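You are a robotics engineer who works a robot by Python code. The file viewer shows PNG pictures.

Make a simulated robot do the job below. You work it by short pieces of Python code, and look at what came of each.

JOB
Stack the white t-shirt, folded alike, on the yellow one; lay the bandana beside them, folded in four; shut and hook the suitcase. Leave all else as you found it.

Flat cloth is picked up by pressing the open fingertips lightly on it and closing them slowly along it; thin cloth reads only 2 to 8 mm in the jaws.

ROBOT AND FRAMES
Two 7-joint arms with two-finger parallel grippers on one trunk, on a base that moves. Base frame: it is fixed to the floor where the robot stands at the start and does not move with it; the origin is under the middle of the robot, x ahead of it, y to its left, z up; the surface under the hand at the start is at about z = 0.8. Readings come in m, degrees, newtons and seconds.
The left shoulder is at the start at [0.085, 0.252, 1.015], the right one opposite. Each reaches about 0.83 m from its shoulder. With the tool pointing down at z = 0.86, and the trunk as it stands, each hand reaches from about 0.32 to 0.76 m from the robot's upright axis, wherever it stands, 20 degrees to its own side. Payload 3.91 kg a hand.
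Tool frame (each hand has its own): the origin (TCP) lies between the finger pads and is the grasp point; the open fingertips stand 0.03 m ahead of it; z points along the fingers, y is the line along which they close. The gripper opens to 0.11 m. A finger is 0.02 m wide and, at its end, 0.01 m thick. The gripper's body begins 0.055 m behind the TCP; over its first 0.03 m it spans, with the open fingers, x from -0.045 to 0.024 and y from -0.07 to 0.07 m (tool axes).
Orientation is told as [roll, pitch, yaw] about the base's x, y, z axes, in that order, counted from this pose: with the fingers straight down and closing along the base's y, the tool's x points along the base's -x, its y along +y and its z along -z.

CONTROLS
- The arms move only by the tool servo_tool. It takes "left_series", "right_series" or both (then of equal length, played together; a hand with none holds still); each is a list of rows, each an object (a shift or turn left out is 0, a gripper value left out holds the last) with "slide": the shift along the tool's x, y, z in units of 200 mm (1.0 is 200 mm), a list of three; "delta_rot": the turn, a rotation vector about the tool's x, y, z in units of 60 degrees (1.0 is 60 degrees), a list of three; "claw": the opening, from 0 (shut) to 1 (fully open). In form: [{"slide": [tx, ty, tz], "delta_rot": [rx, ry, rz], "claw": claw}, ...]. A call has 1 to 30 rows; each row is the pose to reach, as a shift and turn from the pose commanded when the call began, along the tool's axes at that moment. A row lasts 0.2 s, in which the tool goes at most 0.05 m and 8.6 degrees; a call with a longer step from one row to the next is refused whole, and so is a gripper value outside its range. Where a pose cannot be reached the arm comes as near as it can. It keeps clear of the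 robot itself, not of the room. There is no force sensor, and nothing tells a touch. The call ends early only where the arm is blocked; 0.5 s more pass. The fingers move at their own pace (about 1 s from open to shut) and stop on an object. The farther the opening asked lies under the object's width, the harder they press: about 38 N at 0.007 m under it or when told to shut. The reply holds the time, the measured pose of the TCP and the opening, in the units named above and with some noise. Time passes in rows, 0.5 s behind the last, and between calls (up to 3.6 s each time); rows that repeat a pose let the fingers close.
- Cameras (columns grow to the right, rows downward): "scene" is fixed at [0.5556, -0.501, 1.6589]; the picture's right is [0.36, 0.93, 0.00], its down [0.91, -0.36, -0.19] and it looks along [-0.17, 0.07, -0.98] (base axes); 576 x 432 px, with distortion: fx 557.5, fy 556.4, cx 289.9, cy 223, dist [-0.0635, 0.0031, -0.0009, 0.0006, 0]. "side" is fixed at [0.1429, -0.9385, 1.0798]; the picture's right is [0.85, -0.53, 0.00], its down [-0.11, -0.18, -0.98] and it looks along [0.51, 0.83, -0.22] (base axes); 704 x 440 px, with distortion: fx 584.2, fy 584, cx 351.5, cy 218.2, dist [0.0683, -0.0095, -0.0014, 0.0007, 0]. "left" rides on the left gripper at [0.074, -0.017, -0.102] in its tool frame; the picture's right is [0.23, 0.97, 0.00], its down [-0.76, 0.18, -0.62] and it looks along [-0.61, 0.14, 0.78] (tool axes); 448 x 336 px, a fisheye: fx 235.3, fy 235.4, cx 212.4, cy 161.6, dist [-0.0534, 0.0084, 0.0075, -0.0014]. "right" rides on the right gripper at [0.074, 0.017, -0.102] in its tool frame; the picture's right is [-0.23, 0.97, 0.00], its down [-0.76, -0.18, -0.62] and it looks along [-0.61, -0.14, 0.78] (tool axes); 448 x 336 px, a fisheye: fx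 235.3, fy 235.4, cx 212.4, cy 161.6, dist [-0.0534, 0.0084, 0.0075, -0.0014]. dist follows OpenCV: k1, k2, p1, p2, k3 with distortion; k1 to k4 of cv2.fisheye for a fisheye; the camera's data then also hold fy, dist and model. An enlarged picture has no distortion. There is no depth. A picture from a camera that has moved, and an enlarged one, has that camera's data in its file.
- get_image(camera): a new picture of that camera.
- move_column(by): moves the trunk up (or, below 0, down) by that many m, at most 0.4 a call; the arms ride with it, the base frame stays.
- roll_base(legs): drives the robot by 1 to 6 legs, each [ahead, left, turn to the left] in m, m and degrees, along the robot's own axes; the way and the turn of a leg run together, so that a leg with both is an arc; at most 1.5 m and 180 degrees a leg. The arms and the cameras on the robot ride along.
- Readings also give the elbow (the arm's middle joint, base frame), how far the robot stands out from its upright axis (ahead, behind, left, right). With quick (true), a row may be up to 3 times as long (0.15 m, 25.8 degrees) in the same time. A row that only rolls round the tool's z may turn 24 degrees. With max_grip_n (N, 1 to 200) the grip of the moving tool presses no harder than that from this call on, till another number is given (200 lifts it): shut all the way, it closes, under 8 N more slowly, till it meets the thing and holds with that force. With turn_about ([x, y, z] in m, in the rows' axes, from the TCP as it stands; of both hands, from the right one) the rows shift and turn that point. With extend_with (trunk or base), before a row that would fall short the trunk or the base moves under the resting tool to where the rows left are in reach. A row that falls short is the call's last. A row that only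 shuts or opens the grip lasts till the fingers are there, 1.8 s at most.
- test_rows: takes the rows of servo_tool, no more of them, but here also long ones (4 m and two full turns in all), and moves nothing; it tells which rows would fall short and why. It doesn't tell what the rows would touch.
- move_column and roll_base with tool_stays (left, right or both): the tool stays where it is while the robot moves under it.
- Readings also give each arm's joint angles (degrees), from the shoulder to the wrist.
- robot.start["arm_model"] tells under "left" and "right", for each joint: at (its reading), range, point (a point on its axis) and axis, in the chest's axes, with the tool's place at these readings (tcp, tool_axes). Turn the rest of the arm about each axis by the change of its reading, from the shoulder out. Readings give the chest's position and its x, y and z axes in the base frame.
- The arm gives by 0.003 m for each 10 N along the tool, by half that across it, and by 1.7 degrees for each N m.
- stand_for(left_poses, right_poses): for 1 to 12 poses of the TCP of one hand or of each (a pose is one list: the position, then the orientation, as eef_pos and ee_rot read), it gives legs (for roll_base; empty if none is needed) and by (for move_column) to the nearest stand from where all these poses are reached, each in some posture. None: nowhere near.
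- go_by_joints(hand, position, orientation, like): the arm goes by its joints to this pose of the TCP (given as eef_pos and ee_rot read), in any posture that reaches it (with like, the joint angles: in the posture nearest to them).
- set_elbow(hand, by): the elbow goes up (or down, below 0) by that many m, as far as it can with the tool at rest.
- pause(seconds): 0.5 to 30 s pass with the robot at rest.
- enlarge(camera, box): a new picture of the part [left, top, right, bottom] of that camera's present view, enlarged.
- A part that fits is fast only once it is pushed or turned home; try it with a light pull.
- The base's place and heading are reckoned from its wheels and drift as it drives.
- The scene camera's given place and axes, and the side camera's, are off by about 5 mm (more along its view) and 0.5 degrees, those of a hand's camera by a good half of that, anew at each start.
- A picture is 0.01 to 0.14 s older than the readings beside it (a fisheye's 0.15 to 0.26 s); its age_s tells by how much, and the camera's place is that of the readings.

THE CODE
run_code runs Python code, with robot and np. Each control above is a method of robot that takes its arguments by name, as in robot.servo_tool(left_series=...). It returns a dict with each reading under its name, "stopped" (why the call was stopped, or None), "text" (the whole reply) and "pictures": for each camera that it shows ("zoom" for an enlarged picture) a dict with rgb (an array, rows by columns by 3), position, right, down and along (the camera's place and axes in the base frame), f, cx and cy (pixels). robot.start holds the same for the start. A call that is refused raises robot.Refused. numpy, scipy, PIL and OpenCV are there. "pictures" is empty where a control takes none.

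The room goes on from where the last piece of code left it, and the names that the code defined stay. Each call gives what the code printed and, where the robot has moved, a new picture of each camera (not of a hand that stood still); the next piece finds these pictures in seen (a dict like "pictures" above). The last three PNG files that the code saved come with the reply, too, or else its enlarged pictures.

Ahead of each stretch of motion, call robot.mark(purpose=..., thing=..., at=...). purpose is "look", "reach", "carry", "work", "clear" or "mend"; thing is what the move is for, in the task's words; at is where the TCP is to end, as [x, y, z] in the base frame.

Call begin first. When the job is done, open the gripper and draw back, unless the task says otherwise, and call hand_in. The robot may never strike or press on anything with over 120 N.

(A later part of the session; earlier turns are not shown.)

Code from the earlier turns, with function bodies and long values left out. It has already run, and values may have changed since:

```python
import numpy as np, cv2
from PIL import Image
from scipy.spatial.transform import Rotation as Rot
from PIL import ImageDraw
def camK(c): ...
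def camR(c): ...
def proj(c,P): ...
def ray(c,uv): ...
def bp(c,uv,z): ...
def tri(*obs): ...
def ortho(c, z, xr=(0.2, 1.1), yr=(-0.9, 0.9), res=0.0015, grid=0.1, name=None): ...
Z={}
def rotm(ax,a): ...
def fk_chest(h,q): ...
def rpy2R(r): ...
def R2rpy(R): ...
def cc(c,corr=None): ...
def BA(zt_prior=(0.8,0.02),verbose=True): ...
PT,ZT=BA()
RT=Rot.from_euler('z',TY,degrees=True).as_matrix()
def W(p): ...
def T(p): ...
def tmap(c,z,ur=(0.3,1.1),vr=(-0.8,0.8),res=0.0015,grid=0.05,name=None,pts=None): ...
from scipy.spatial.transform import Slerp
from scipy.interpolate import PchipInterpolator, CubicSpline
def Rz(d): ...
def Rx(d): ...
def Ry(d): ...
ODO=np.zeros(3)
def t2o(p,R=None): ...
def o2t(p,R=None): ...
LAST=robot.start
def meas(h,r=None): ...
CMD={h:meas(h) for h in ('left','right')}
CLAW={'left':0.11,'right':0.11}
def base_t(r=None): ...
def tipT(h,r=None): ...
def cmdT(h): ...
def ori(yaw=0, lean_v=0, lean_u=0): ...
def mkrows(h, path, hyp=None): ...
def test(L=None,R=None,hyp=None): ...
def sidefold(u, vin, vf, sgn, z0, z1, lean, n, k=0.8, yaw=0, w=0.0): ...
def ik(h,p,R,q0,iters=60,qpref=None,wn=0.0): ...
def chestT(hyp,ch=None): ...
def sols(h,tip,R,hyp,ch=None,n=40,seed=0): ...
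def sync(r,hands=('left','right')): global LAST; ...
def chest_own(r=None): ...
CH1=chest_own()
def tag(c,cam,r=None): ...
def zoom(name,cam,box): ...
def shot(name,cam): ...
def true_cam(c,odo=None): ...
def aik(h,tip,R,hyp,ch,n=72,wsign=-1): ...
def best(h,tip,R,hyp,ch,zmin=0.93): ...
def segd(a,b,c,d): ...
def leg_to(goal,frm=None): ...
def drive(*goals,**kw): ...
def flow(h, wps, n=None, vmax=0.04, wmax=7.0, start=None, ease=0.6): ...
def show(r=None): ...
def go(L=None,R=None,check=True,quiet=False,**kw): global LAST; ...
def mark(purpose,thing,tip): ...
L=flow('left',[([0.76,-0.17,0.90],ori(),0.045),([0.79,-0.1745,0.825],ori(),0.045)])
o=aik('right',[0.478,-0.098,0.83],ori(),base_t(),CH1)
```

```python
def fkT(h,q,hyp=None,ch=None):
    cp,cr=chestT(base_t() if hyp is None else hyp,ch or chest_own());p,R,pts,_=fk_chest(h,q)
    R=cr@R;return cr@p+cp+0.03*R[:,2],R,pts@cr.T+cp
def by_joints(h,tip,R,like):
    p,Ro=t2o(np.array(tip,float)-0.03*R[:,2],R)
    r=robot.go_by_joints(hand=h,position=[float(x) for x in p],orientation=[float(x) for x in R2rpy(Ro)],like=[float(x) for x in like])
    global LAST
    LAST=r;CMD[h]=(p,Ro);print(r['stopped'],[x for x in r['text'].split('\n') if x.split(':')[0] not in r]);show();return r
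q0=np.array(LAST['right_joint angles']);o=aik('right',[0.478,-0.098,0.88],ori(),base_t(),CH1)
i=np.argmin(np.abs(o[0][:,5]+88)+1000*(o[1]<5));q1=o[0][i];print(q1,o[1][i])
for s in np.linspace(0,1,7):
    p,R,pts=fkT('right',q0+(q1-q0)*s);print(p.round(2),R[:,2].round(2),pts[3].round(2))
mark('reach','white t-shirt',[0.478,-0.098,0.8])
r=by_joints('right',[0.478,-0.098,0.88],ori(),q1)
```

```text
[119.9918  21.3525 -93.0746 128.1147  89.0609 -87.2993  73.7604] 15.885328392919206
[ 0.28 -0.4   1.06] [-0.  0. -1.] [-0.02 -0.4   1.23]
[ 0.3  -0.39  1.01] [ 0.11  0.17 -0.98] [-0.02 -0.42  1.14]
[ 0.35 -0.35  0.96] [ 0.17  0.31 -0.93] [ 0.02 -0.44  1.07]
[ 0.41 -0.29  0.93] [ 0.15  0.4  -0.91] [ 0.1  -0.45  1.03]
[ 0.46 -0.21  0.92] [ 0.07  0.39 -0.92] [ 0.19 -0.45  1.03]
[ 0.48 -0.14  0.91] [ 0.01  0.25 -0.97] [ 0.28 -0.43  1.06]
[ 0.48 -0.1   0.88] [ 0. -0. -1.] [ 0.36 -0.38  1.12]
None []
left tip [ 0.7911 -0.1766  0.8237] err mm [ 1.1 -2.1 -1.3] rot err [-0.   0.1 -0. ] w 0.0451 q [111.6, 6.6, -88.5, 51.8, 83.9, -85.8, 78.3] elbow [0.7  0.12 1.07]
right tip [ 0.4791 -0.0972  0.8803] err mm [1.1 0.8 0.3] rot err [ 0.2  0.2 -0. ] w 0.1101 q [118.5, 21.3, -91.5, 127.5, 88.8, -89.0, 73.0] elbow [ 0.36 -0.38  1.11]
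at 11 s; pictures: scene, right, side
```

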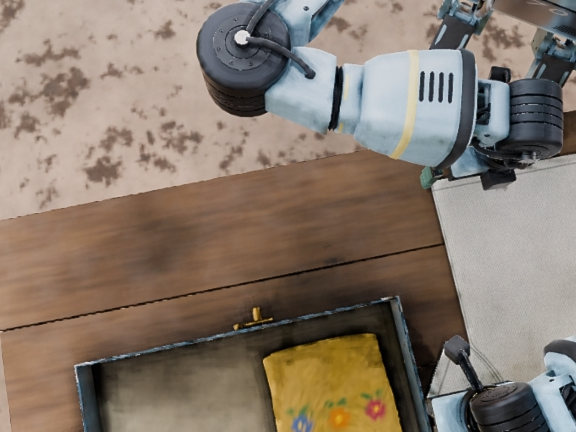

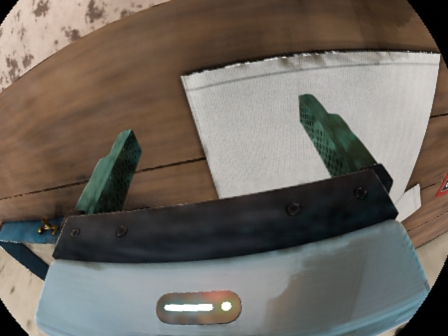

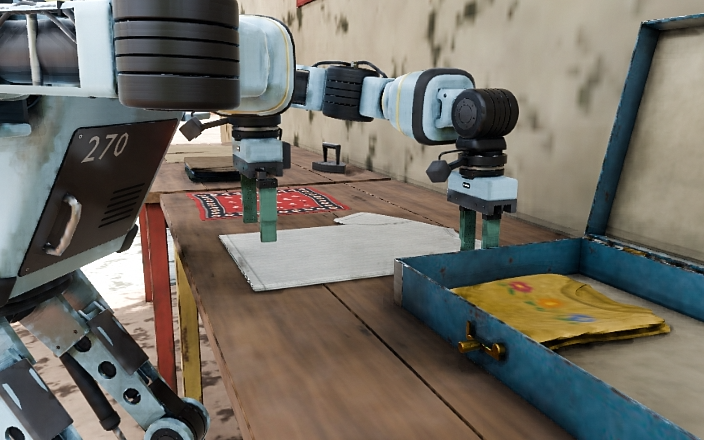

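```python
def fingers(h,r=None,w=None):
    p,R=tipT(h,r);w=(r or LAST)[h+'_width'] if w is None else w
    return [p+R@np.array([a,s*(w/2+b),0]) for s in(-1,1) for a in(-0.01,0.01) for b in(0,0.01)]
def look(h,z=0.801,half=0.09,res=0.0003,name=None,cen=None,grid=0.02):
    c=shot('tmp',h);p=tipT(h)[0] if cen is None else cen
    return tmap(true_cam(c),z,ur=(p[0]-half,p[0]+half),vr=(p[1]-half,p[1]+half),res=res,grid=grid,name=name,pts=fingers(h))
def hcat(ims,name):
    ims=[Image.fromarray(i) if isinstance(i,np.ndarray) else i for i in ims]
    o=Image.new('RGB',(sum(i.width for i in ims),max(i.height for i in ims)));x=0
    for i in ims:o.paste(i,(x,0));x+=i.width
    o.save(name)
hcat([look('left'),look('right')],'o1.png')
def tipzoom(h,box=None,draw=False):
    c=zoom('tz'+h,h,box or ([130,50,310,200]));im=Image.fromarray(c['rgb']).resize((672,672),Image.LANCZOS)
    if draw:
        D=ImageDraw.Draw(im)
        for u,v in proj(true_cam(c),W(fingers(h)))*1.5+0.25: D.ellipse([u-2,v-2,u+2,v+2],outline=(255,0,255))
    return im
hcat([tipzoom('left',draw=True),tipzoom('right',[100,50,340,200],draw=True)],'o2.png')
Lp=[([0.79,-0.1745,0.8],ori(),0.04),([0.79,-0.152,0.8],ori(),0.0)]+sidefold(0.79,-0.152,-0.05,1,0.8,0.815,35,10)+[([0.79,0.1,0.84],ori(0,35),0.03)]
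Rp=[([0.478,-0.098,0.8],ori(),0.04),([0.478,-0.078,0.8],ori(),0.0)]+sidefold(0.478,-0.078,-0.05,1,0.8,0.815,25,10)+[([0.478,0.03,0.83],ori(0,20),0.03)]
print(test(Lp,Rp))
```

```text
every row is in reach
at 11 s; pictures: scene, side, o1.png, o2.png
```

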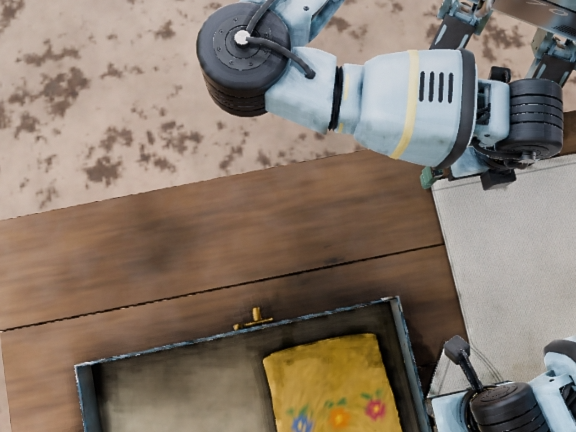

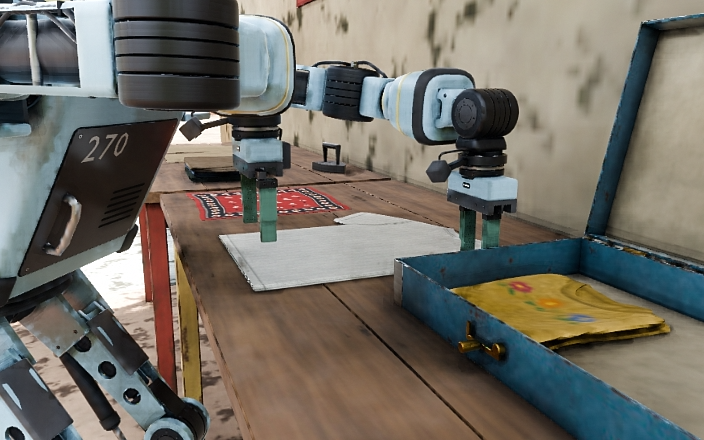

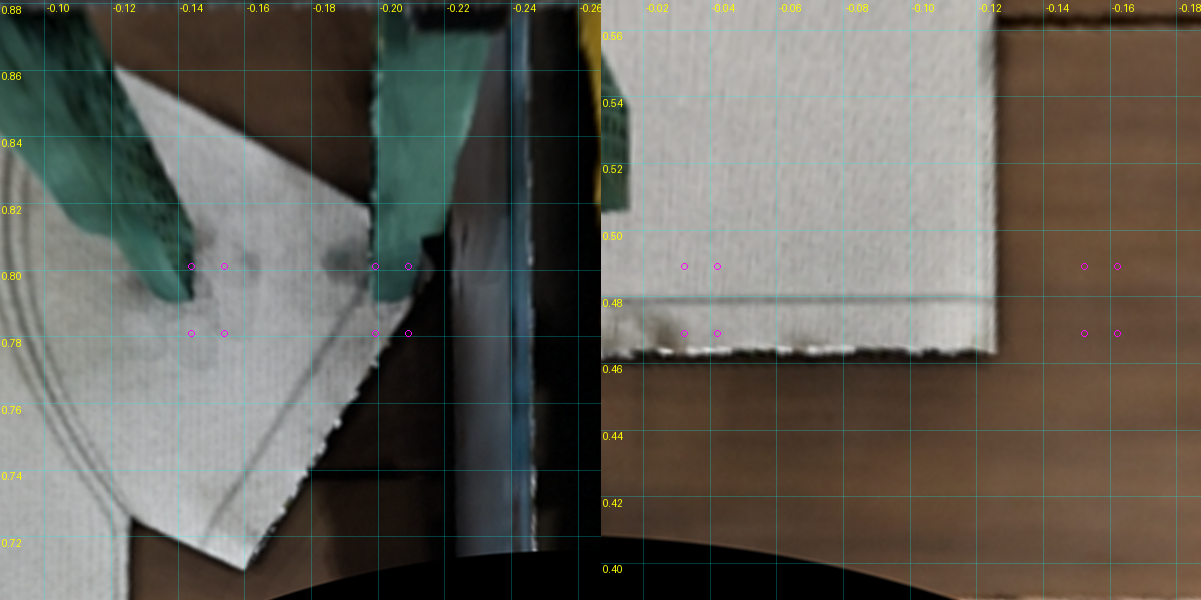

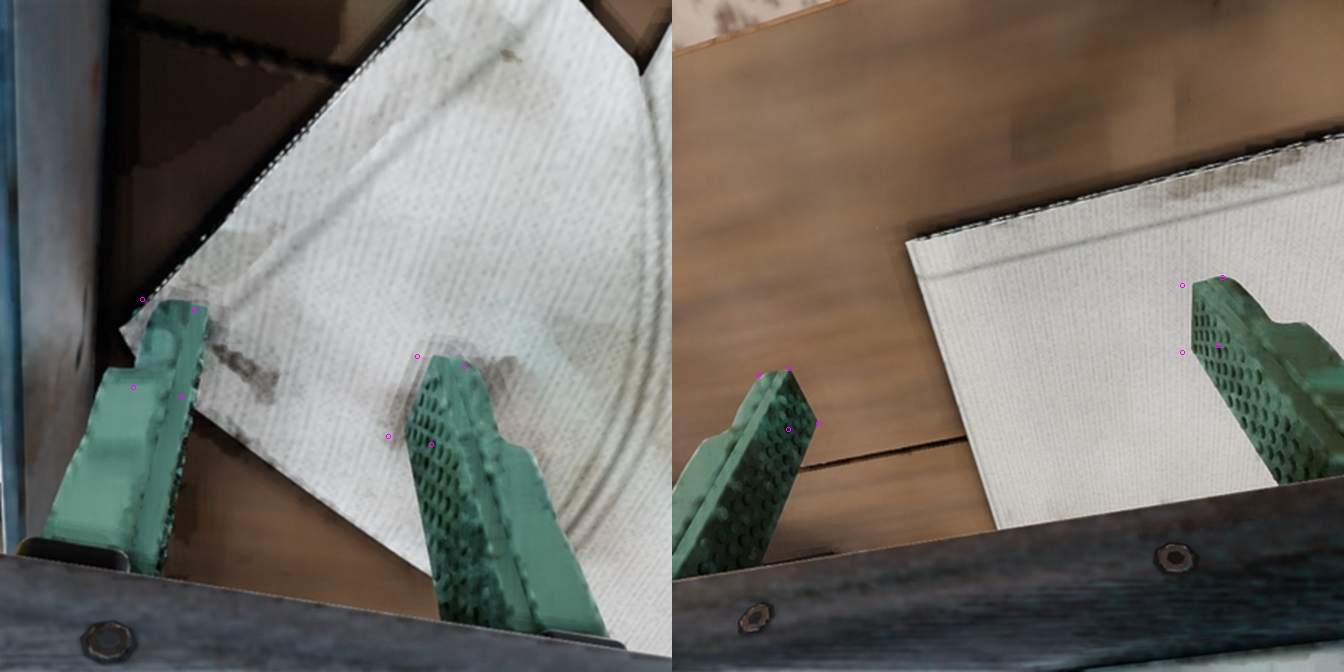

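```python
def fixcmd(h,e):  # shift my record of the commanded pose by a free-air error (table frame, m)
    CMD[h]=(CMD[h][0]+Rz(ODO[2])@RT@np.array(e),CMD[h][1])
fixcmd('left',[0.001,-0.0022,-0.0014])
R=flow('right',[([0.478,-0.098,0.82],ori(),0.04),([0.478,-0.098,0.799],ori(),0.04)],n=8,ease=1.0)
L=flow('left',[([0.791,-0.176,0.799],ori(),0.045)],n=8,ease=1.0)
r=go(L,R)
hcat([tipzoom('left'),tipzoom('right')],'o2.png')
```

```text
left tip [ 0.7904 -0.1769  0.8024] err mm [-0.6 -0.9  3.4] rot err [-0.4 -0.2 -0.1] w 0.0451 q [109.6, 6.1, -88.8, 50.6, 82.5, -83.9, 77.8] elbow [0.69 0.12 1.05]
right tip [ 0.4778 -0.0972  0.8026] err mm [-0.2  0.8  3.6] rot err [0.1 0.  0.1] w 0.0396 q [110.9, 21.0, -99.7, 125.1, 76.6, -84.0, 72.2] elbow [ 0.36 -0.38  1.06]
at 13 s; pictures: scene, right, left, side, o2.png
```

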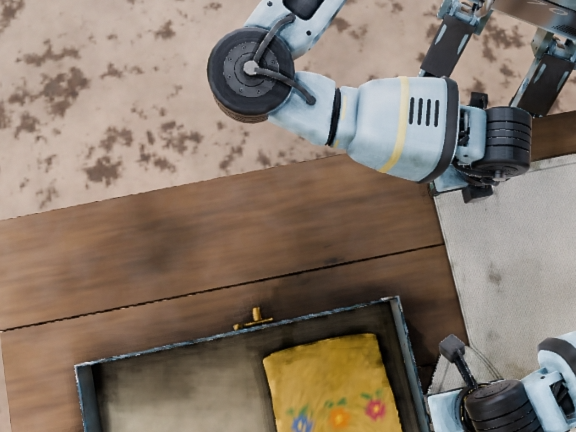

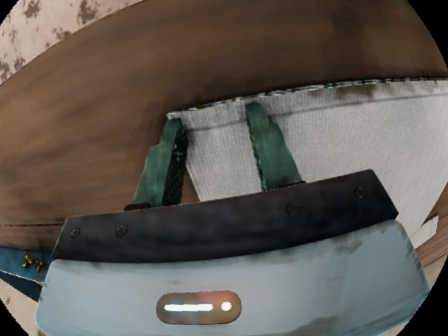

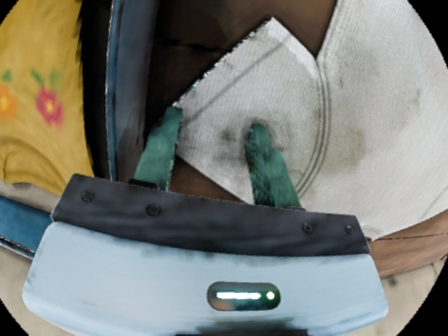

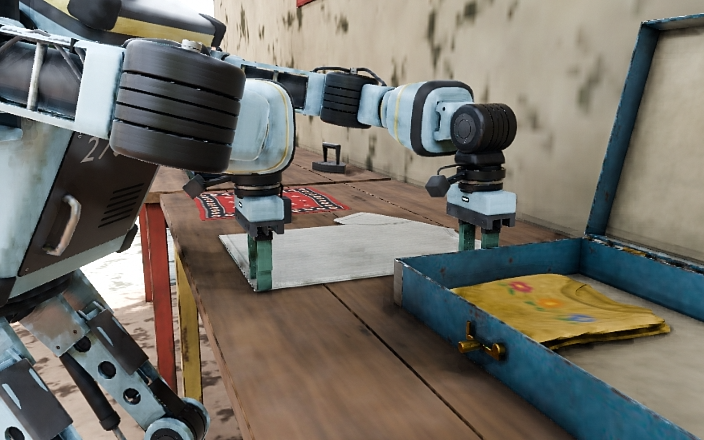

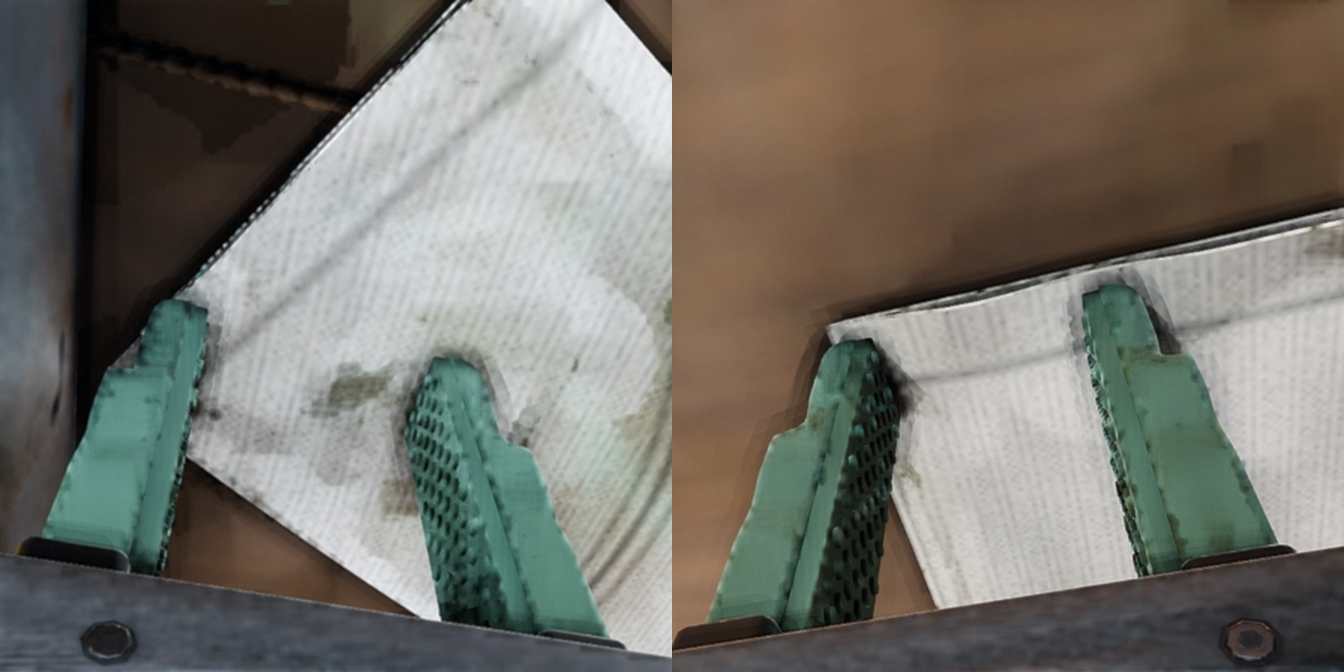

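```python
def pinch(h,z,keep=+1,step=0.005,wend=0.003,hold=3,rise=0.0):
    # keep=+1: the finger on the tool's +y side stays put, -1 the other, 0 both move
    p,R,w0=cmdT(h);n=int(round(w0/step));P=[]
    for i,w in enumerate(np.linspace(w0,0,n+1)[1:]):
        d=R[:,1].copy();d[2]=0
        q=p+keep*d*(w0-max(w,wend*2))/2;q[2]=z+rise*(i+1)/n;P.append((q,R,float(w)))
    return P+[P[-1]]*hold
mark('work','white t-shirt',[0.79,-0.155,0.8])
L=pinch('left',0.8005);R=pinch('right',0.8005)
r=go(L,R)
hcat([tipzoom('left'),tipzoom('right')],'o2.png')
```

```text
left tip [ 0.7889 -0.1568  0.8026] err mm [-2.1 -0.3  2.1] rot err [ 0.1  0.2 -0.1] w 0.003 q [109.3, 10.3, -88.5, 57.0, 82.3, -84.8, 80.1] elbow [0.71 0.14 1.05]
right tip [ 0.4784 -0.0817  0.8033] err mm [ 0.4 -0.7  2.8] rot err [-0.  -0.1 -0.1] w 0.0044 q [110.4, 18.2, -99.4, 124.7, 76.3, -84.8, 74.8] elbow [ 0.37 -0.37  1.06]
at 17 s; pictures: scene, right, left, side, o2.png
```

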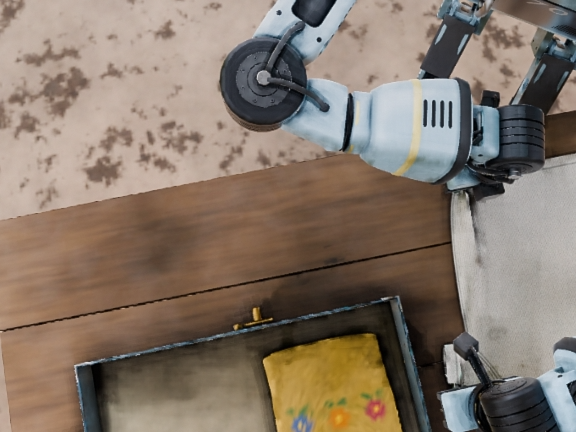

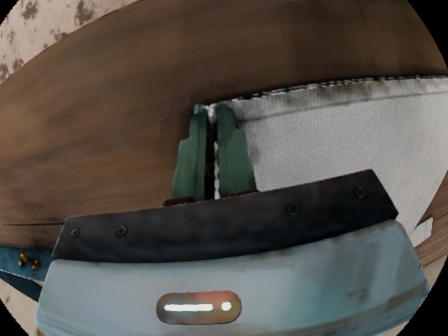

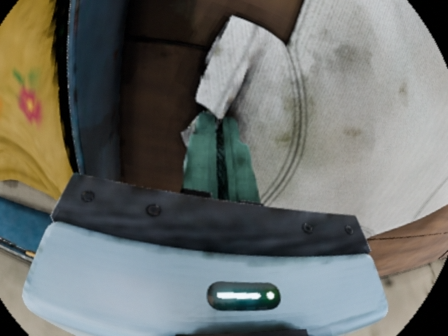

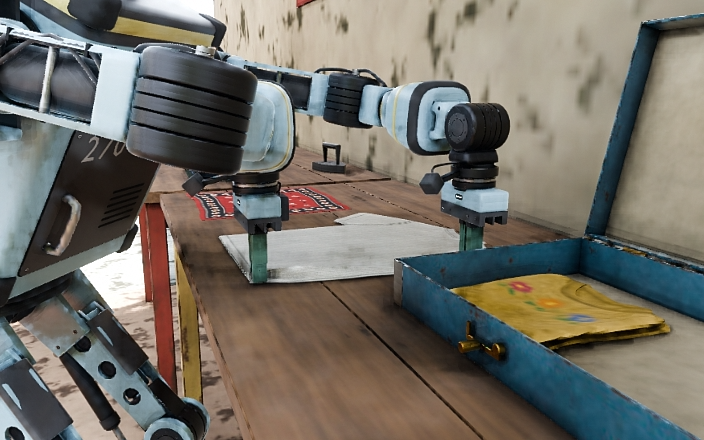

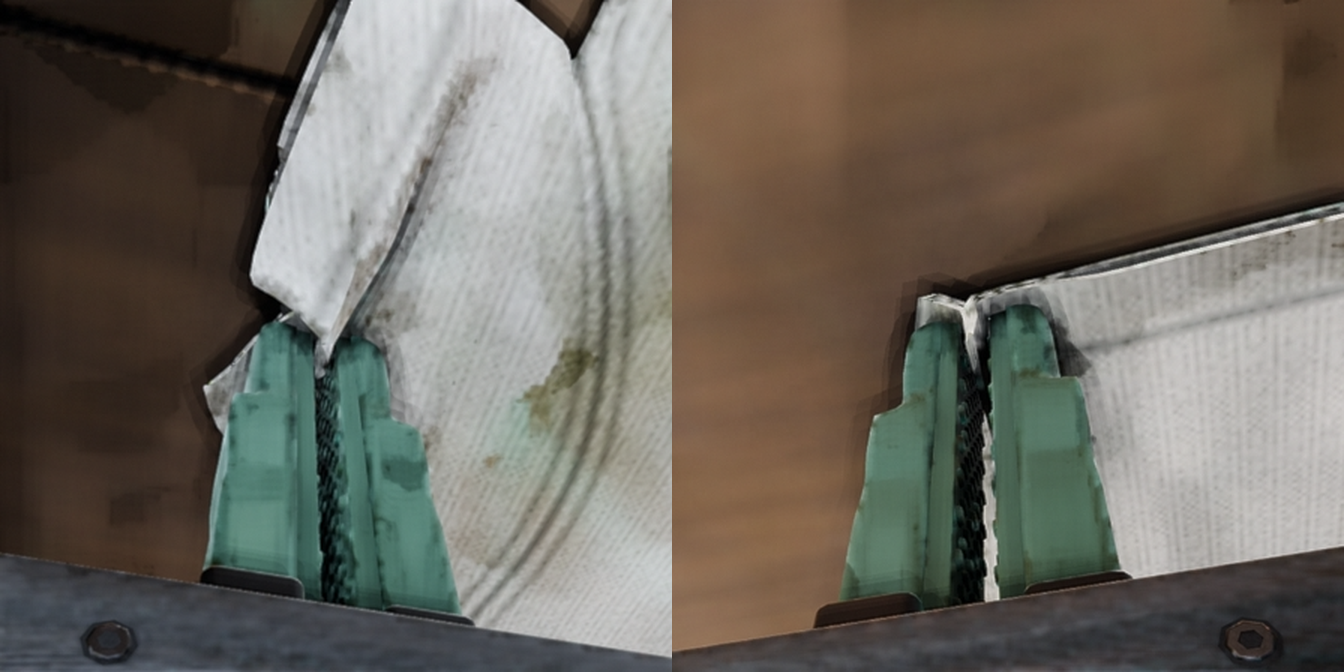

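```python
def arc(u,v0,v1,z0,z1,h,lean,s0,s1,n,w=0.0,yaw=0):
    P=[]
    for s in np.linspace(s0,s1,n+1)[1:]:
        a=np.pi*s
        P.append((np.array([u,(v0+v1)/2-(v1-v0)/2*np.cos(a),z0+(z1-z0)*s+h*np.sin(a)]),ori(yaw,lean*(3*s*s-2*s**3)),w))
    return P
mark('work','white t-shirt',[0.79,0.047,0.815])
AL=dict(u=0.79,v0=-0.1565,v1=0.047,z0=0.803,z1=0.815,h=0.085,lean=35)
AR=dict(u=0.478,v0=-0.081,v1=-0.026,z0=0.803,z1=0.815,h=0.019,lean=25)
r=go(arc(**AL,s0=0,s1=0.5,n=7),arc(**AR,s0=0,s1=0.5,n=7))
zoom('a','side',[200,130,520,330])
hcat([tipzoom('left',[60,20,380,220]),tipzoom('right',[60,20,380,220])],'o2.png');Image.fromarray(Z['a']['rgb']).save('o1.png')
```

```text
left tip [ 0.7897 -0.0537  0.8947] err mm [-0.3  1.1  0.7] rot err [ 0.1 -0.  -0.2] w 0.0033 q [111.7, 42.4, -81.1, 98.0, 85.9, -77.2, 87.9] elbow [0.75 0.31 1.08]
right tip [ 0.4783 -0.0554  0.828 ] err mm [ 0.3 -1.9  0. ] rot err [ 0.  -0.1  0. ] w 0.0042 q [114.9, 4.3, -99.9, 121.9, 80.0, -96.0, 85.4] elbow [ 0.42 -0.31  1.08]
at 19 s; pictures: scene, right, left, side, o2.png, o1.png
```

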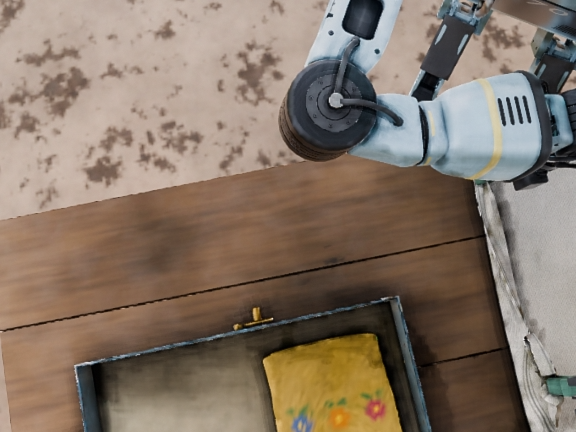

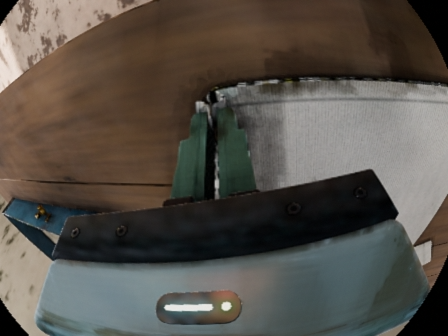

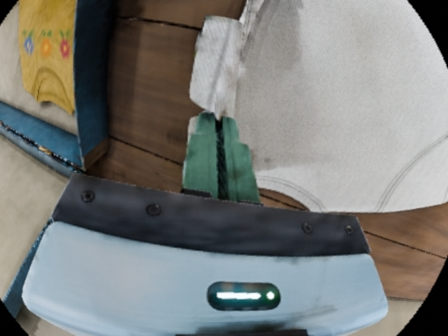

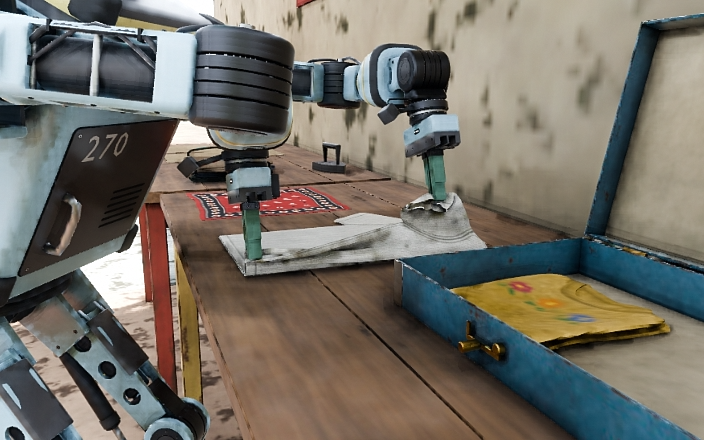

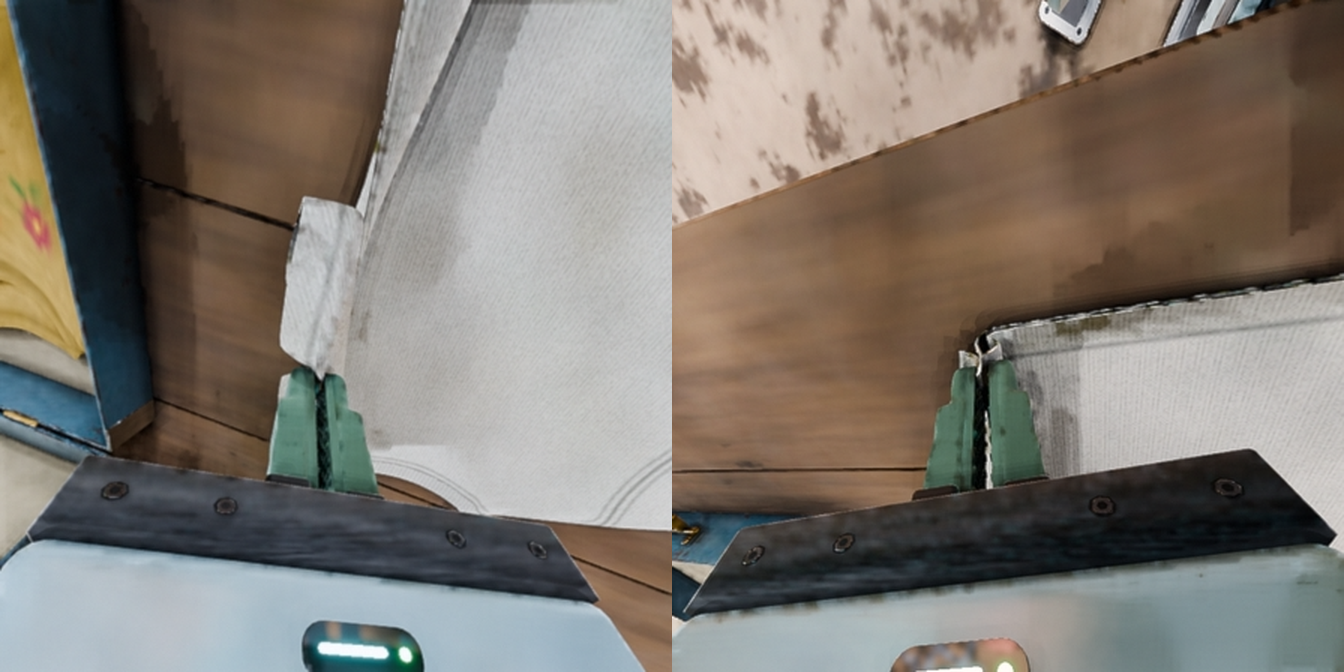

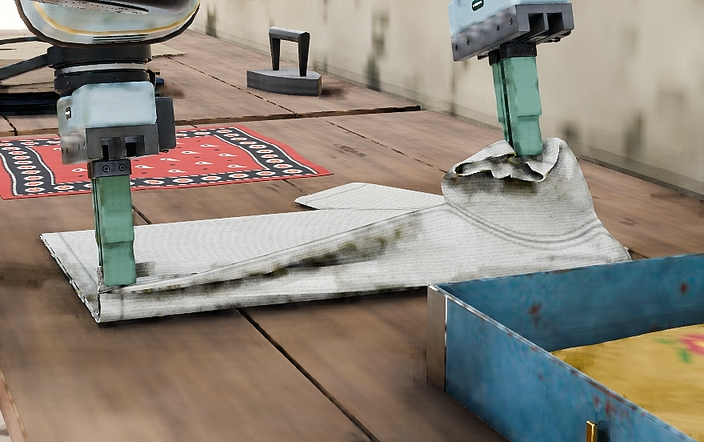

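```python
r=go(arc(**AL,s0=0.5,s1=1,n=7),arc(**AR,s0=0.5,s1=1,n=7))
zoom('a','side',[200,130,520,330])
hcat([tipzoom('left',[60,20,380,220]),tipzoom('right',[60,20,380,220])],'o2.png');Image.fromarray(Z['a']['rgb']).save('o1.png')
ims=[tmap(true_cam(shot('tmp',k)),0.806,ur=(0.42,0.95),vr=(-0.15,0.33),res=0.001,grid=0.05) for k in('scene','left','right')];hcat(ims,'o3.png')
```

```text
left tip [0.7901 0.0467 0.815 ] err mm [ 0.1 -0.3 -0. ] rot err [-0.1  0.1 -0.2] w 0.003 q [93.0, 67.4, -79.2, 111.9, 85.6, -47.4, 73.3] elbow [0.7  0.46 1.05]
right tip [ 0.4778 -0.027   0.8144] err mm [-0.2 -1.  -0.6] rot err [ 0.   0.1 -0.2] w 0.0042 q [118.5, -10.8, -107.2, 113.7, 83.7, -99.5, 92.4] elbow [ 0.46 -0.23  1.1 ]
at 21 s; pictures: scene, right, left, side, o2.png, o1.png, o3.png
```

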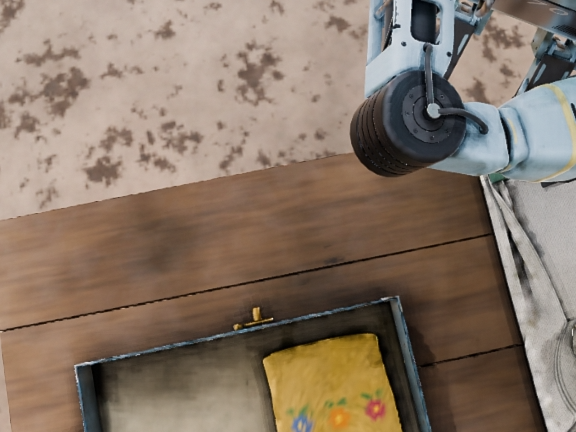

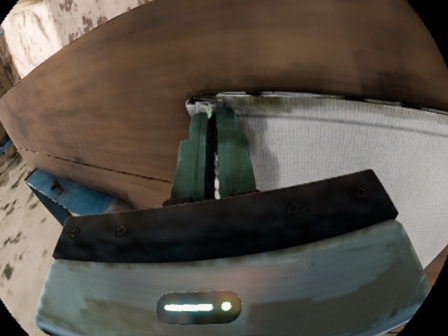

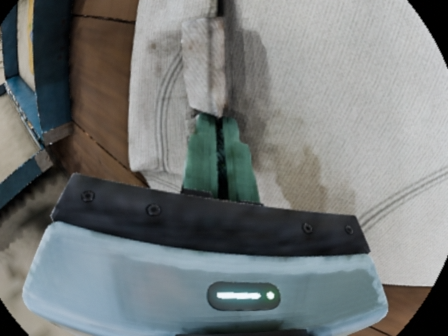

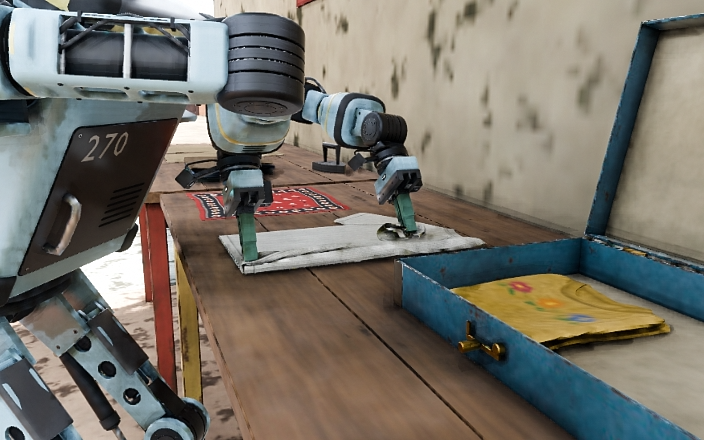

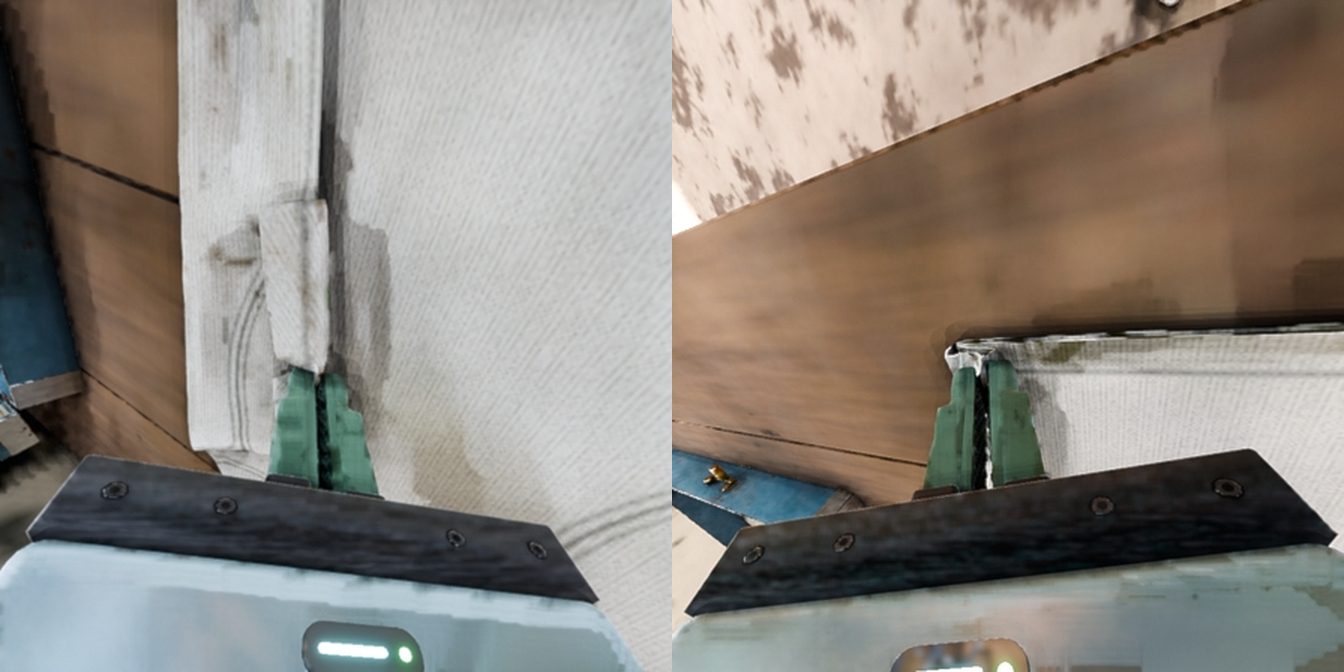

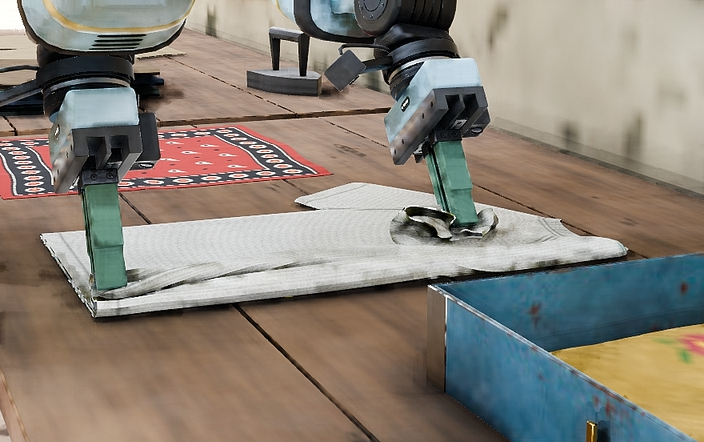

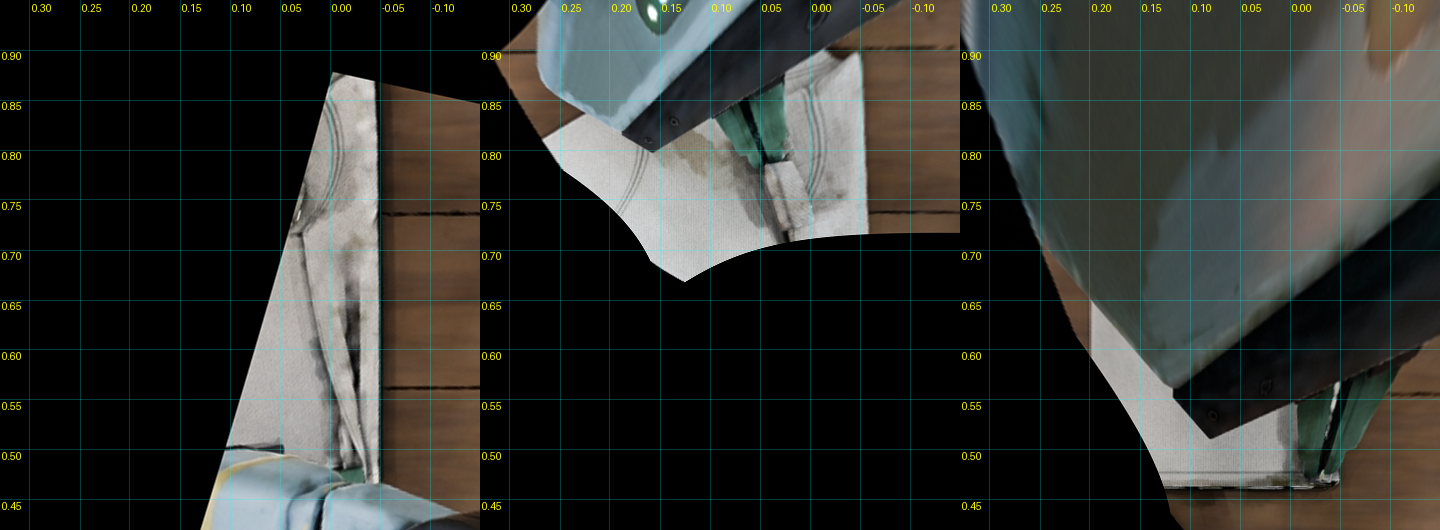

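```python
mark('clear','white t-shirt',[0.79,0.13,0.87])
L=flow('left',[([0.79,0.058,0.818],ori(0,22),0.025)],n=3,ease=0)
L+=flow('left',[([0.793,0.115,0.818],ori(0,18),0.025),([0.793,0.135,0.87],ori(0,12),0.025)],n=9,start=L[-1],ease=0.3)
R=flow('right',[([0.478,-0.016,0.816],ori(0,16),0.025)],n=3,ease=0)
R+=flow('right',[([0.478,0.03,0.816],ori(0,10),0.025),([0.478,0.04,0.87],ori(0,0),0.025)],n=9,start=R[-1],ease=0.3)
r=go(L,R)
def views(z=0.806,ur=(0.42,0.95),vr=(-0.15,0.33),cams=('side','left','right'),res=0.001,name='o3.png'):
    hcat([tmap(true_cam(shot('tmp',k)),z,ur=ur,vr=vr,res=res,grid=0.05) for k in cams],name)
zoom('a','side',[200,130,520,330]);Image.fromarray(Z['a']['rgb']).save('o1.png')
hcat([tipzoom('left',[60,20,380,220]),tipzoom('right',[60,20,380,220])],'o2.png')
views()
```

```text
left tip [0.7909 0.135  0.8715] err mm [-2.1 -0.   1.5] rot err [-0.1 -0.3 -0. ] w 0.025 q [106.3, 71.2, -79.5, 116.2, 88.0, -78.5, 77.5] elbow [0.7  0.48 1.09]
right tip [0.4803 0.0394 0.8708] err mm [ 2.3 -0.6  0.8] rot err [ 0.1 -0.2 -0.1] w 0.0251 q [116.5, -3.5, -92.1, 119.0, 86.7, -89.4, 89.4] elbow [ 0.45 -0.27  1.1 ]
at 24 s; pictures: scene, right, left, side, o1.png, o2.png, o3.png
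```

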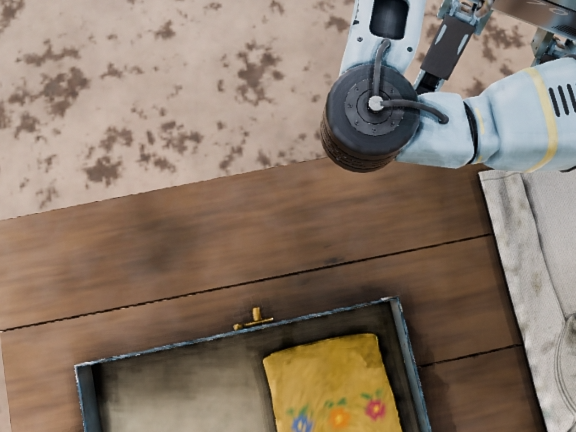

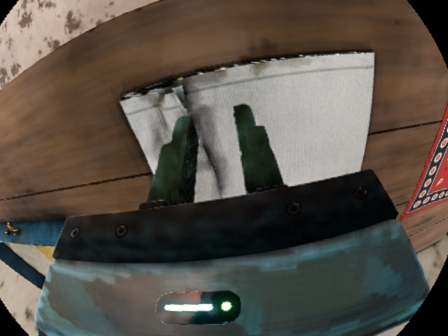

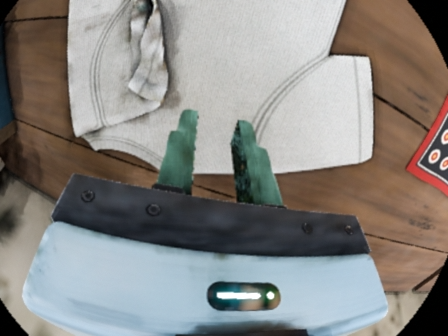

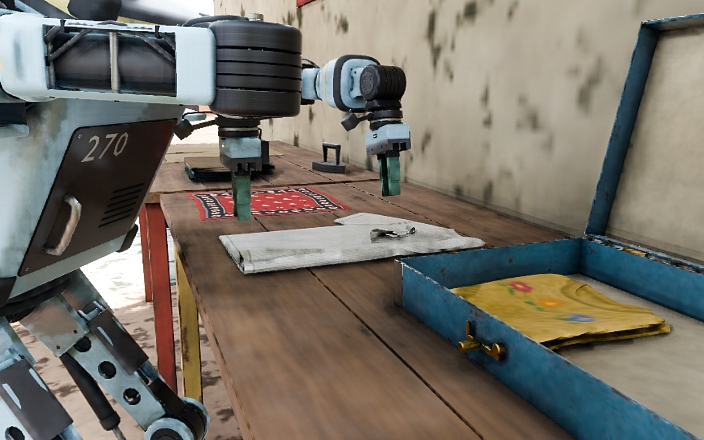

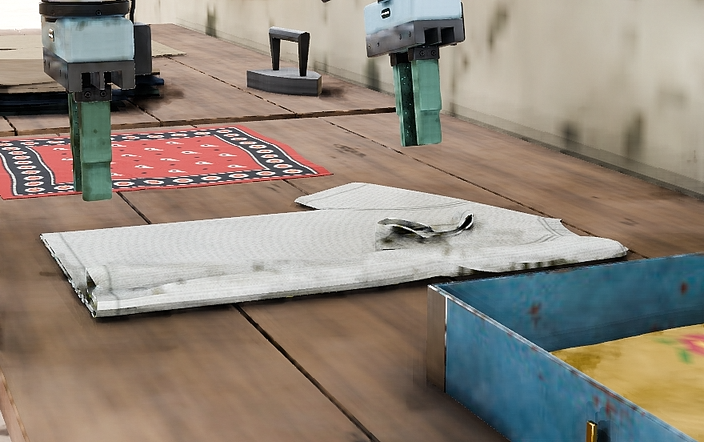

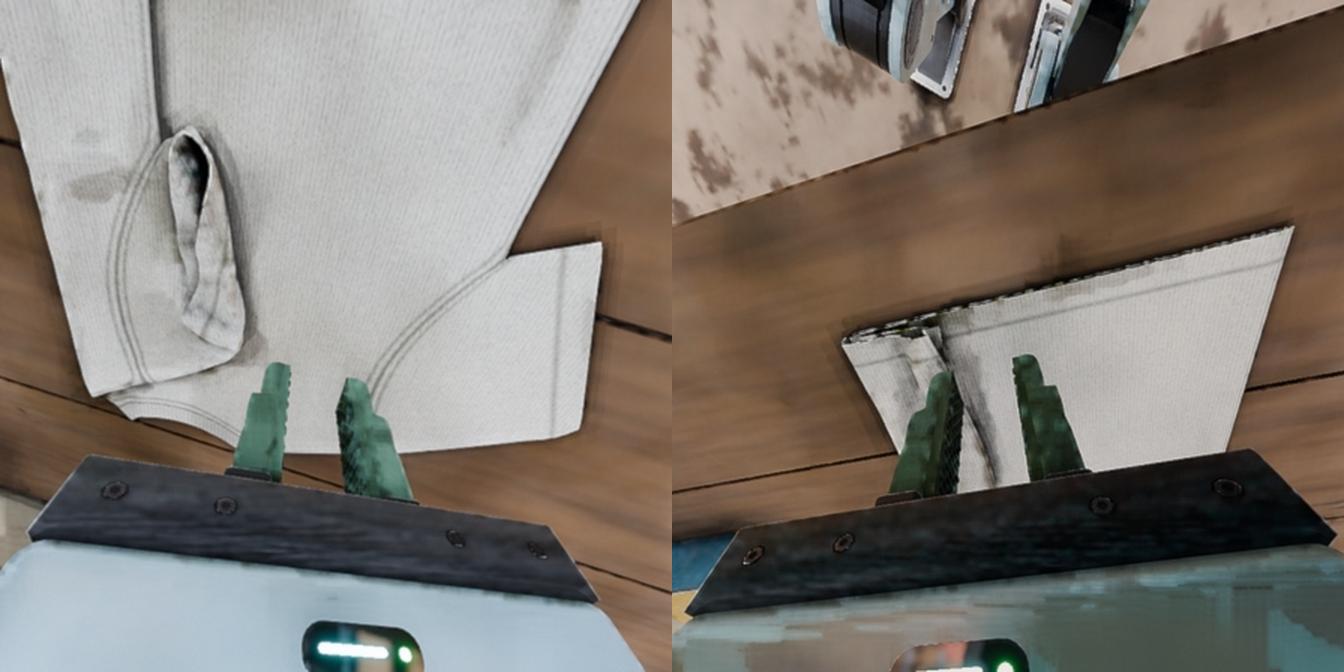

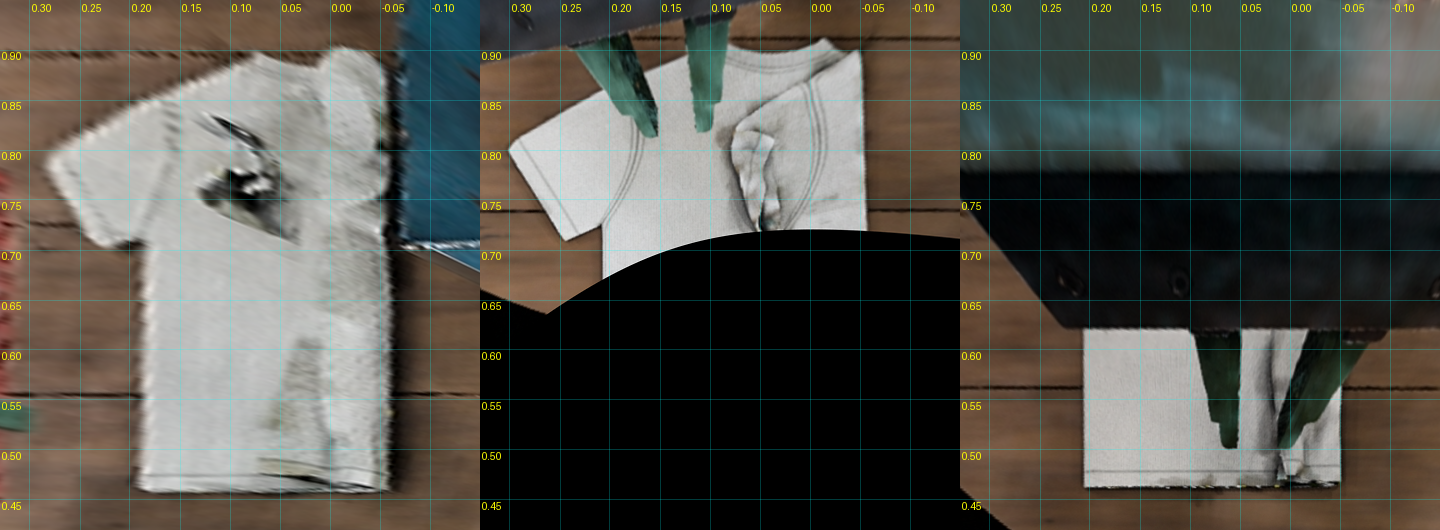

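```python
zoom('c1','side',[350,205,450,265]);zoom('c2','left',[95,0,215,130]);zoom('c3','right',[110,60,230,180]);zoom('c4','side',[215,230,315,290]);zoom('c5','scene',[470,160,576,300])
big=lambda k,s=1.5:Image.fromarray(Z[k]['rgb']).resize((int(Z[k]['rgb'].shape[1]*s),int(Z[k]['rgb'].shape[0]*s)),Image.LANCZOS)
hcat([big('c1',1),big('c2',1)],'o1.png');hcat([big('c4',1),big('c3',1)],'o2.png');hcat([big('c5',1)],'o3.png')
```

```text
at 24 s; pictures: o1.png, o2.png, o3.png
```

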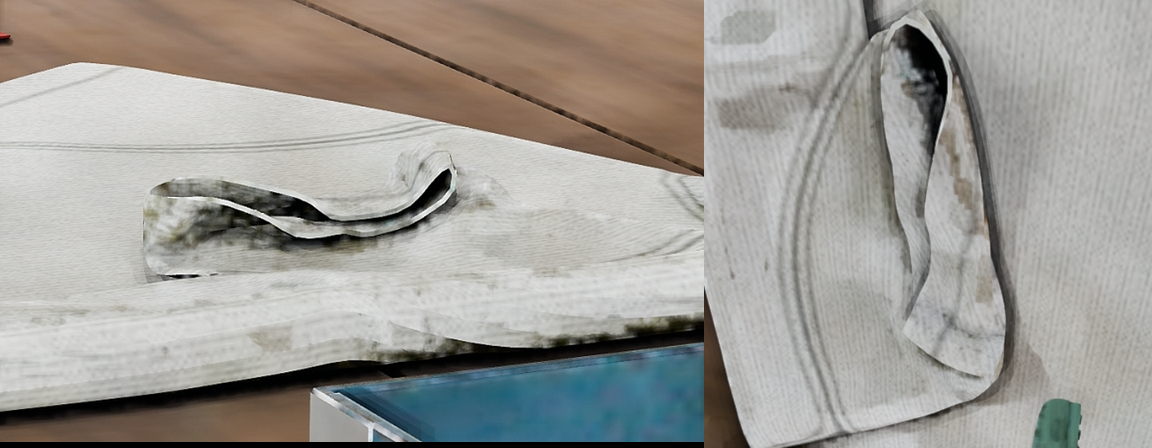

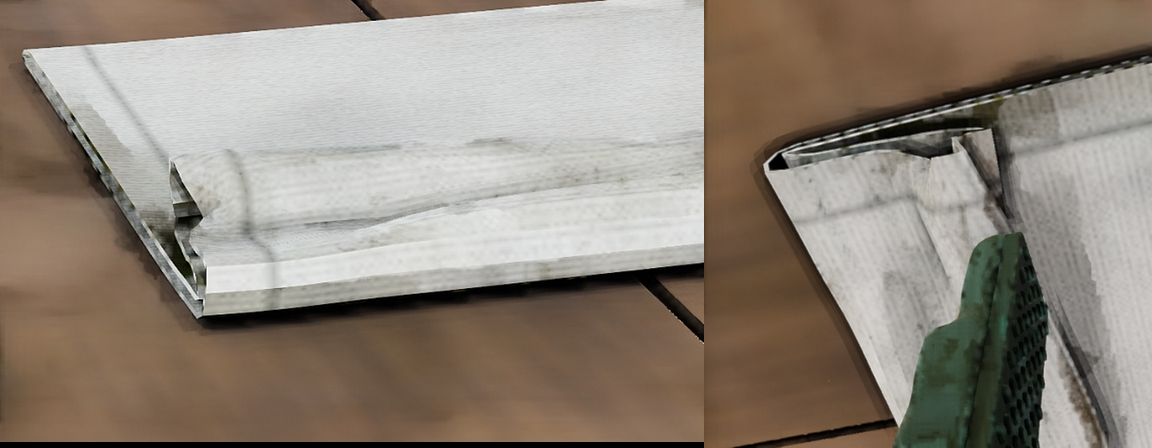

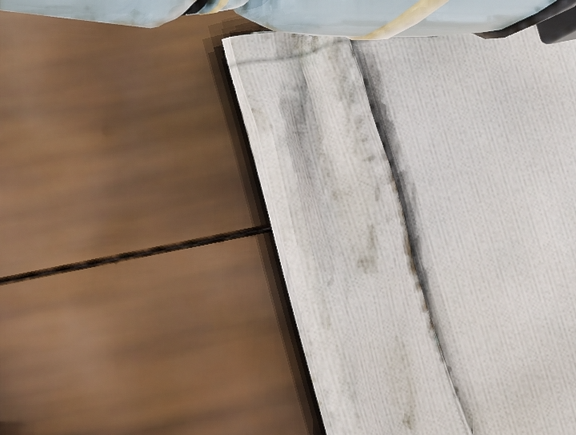

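```python
def tri_t(*obs):
    X,e=tri(*[(true_cam(Z[k],Z[k].get('odo')),(u,v)) for k,u,v in obs]);return T(X),np.round(np.array(e)*1000,1)
def bp_t(k,uv,z): return T(bp(true_cam(Z[k],Z[k].get('odo')),uv,z))
print('tip',tri_t(('c1',455,168),('c2',201,325)))
print('low corner',tri_t(('c1',152,190),('c2',208,22)))
print('mid lower edge',tri_t(('c1',300,236),('c2',196,225)))
print('crest',bp_t('c2',[[297,370],[290,260],[255,70]],0.815))
print('armpit',tri_t(('c1',160,275),('c2',168,36)))
```

```text
tip (array([0.8001, 0.0472, 0.8228]), array([0.3, 0.3]))
low corner (array([0.7148, 0.051 , 0.8238]), array([0.3, 0.3]))
mid lower edge (array([0.7618, 0.044 , 0.812 ]), array([7.9, 7.9]))
crest [[0.8097 0.0825 0.815 ]
 [0.7706 0.076  0.815 ]
 [0.7221 0.0606 0.815 ]]
armpit (array([0.7152, 0.0319, 0.8072]), array([5.8, 5.8]))
at 24 s; pictures: none, as the robot has not moved
```

```python
mark('work','white t-shirt',[0.8,0.14,0.83])
L=flow('left',[([0.795,0.04,0.85],ori(0,0),0.0),([0.793,0.012,0.815],ori(0,-5),0.0)],ease=0.6)
L+=flow('left',[([0.793,0.025,0.8105],ori(0,-5),0.0),([0.797,0.075,0.811],ori(0,0),0.0),([0.8,0.13,0.8095],ori(0,5),0.0)],vmax=0.012,start=L[-1],ease=0.2)
L+=flow('left',[([0.8,0.15,0.86],ori(0,5),0.0)],start=L[-1],n=4)
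print(len(L));r=go(L=L)
zoom('c1','side',[330,195,490,275]);zoom('c2','left',[60,0,380,220]);hcat([big('c1',1),big('c2',1)],'o1.png')
```

```text
21
left tip [0.799  0.1508 0.8614] err mm [-1.   0.8  1.4] rot err [-0.   0.1 -0. ] w 0.0 q [106.6, 68.7, -80.7, 113.4, 86.2, -84.9, 77.4] elbow [0.7  0.46 1.09]
right tip [0.4803 0.0396 0.8703] err mm [ 2.3 -0.4  0.3] rot err [-0.  -0.2 -0.1] w 0.0251 q [116.4, -3.5, -92.3, 118.9, 86.6, -89.4, 89.4] elbow [ 0.45 -0.27  1.1 ]
at 29 s; pictures: scene, left, side, o1.png
```

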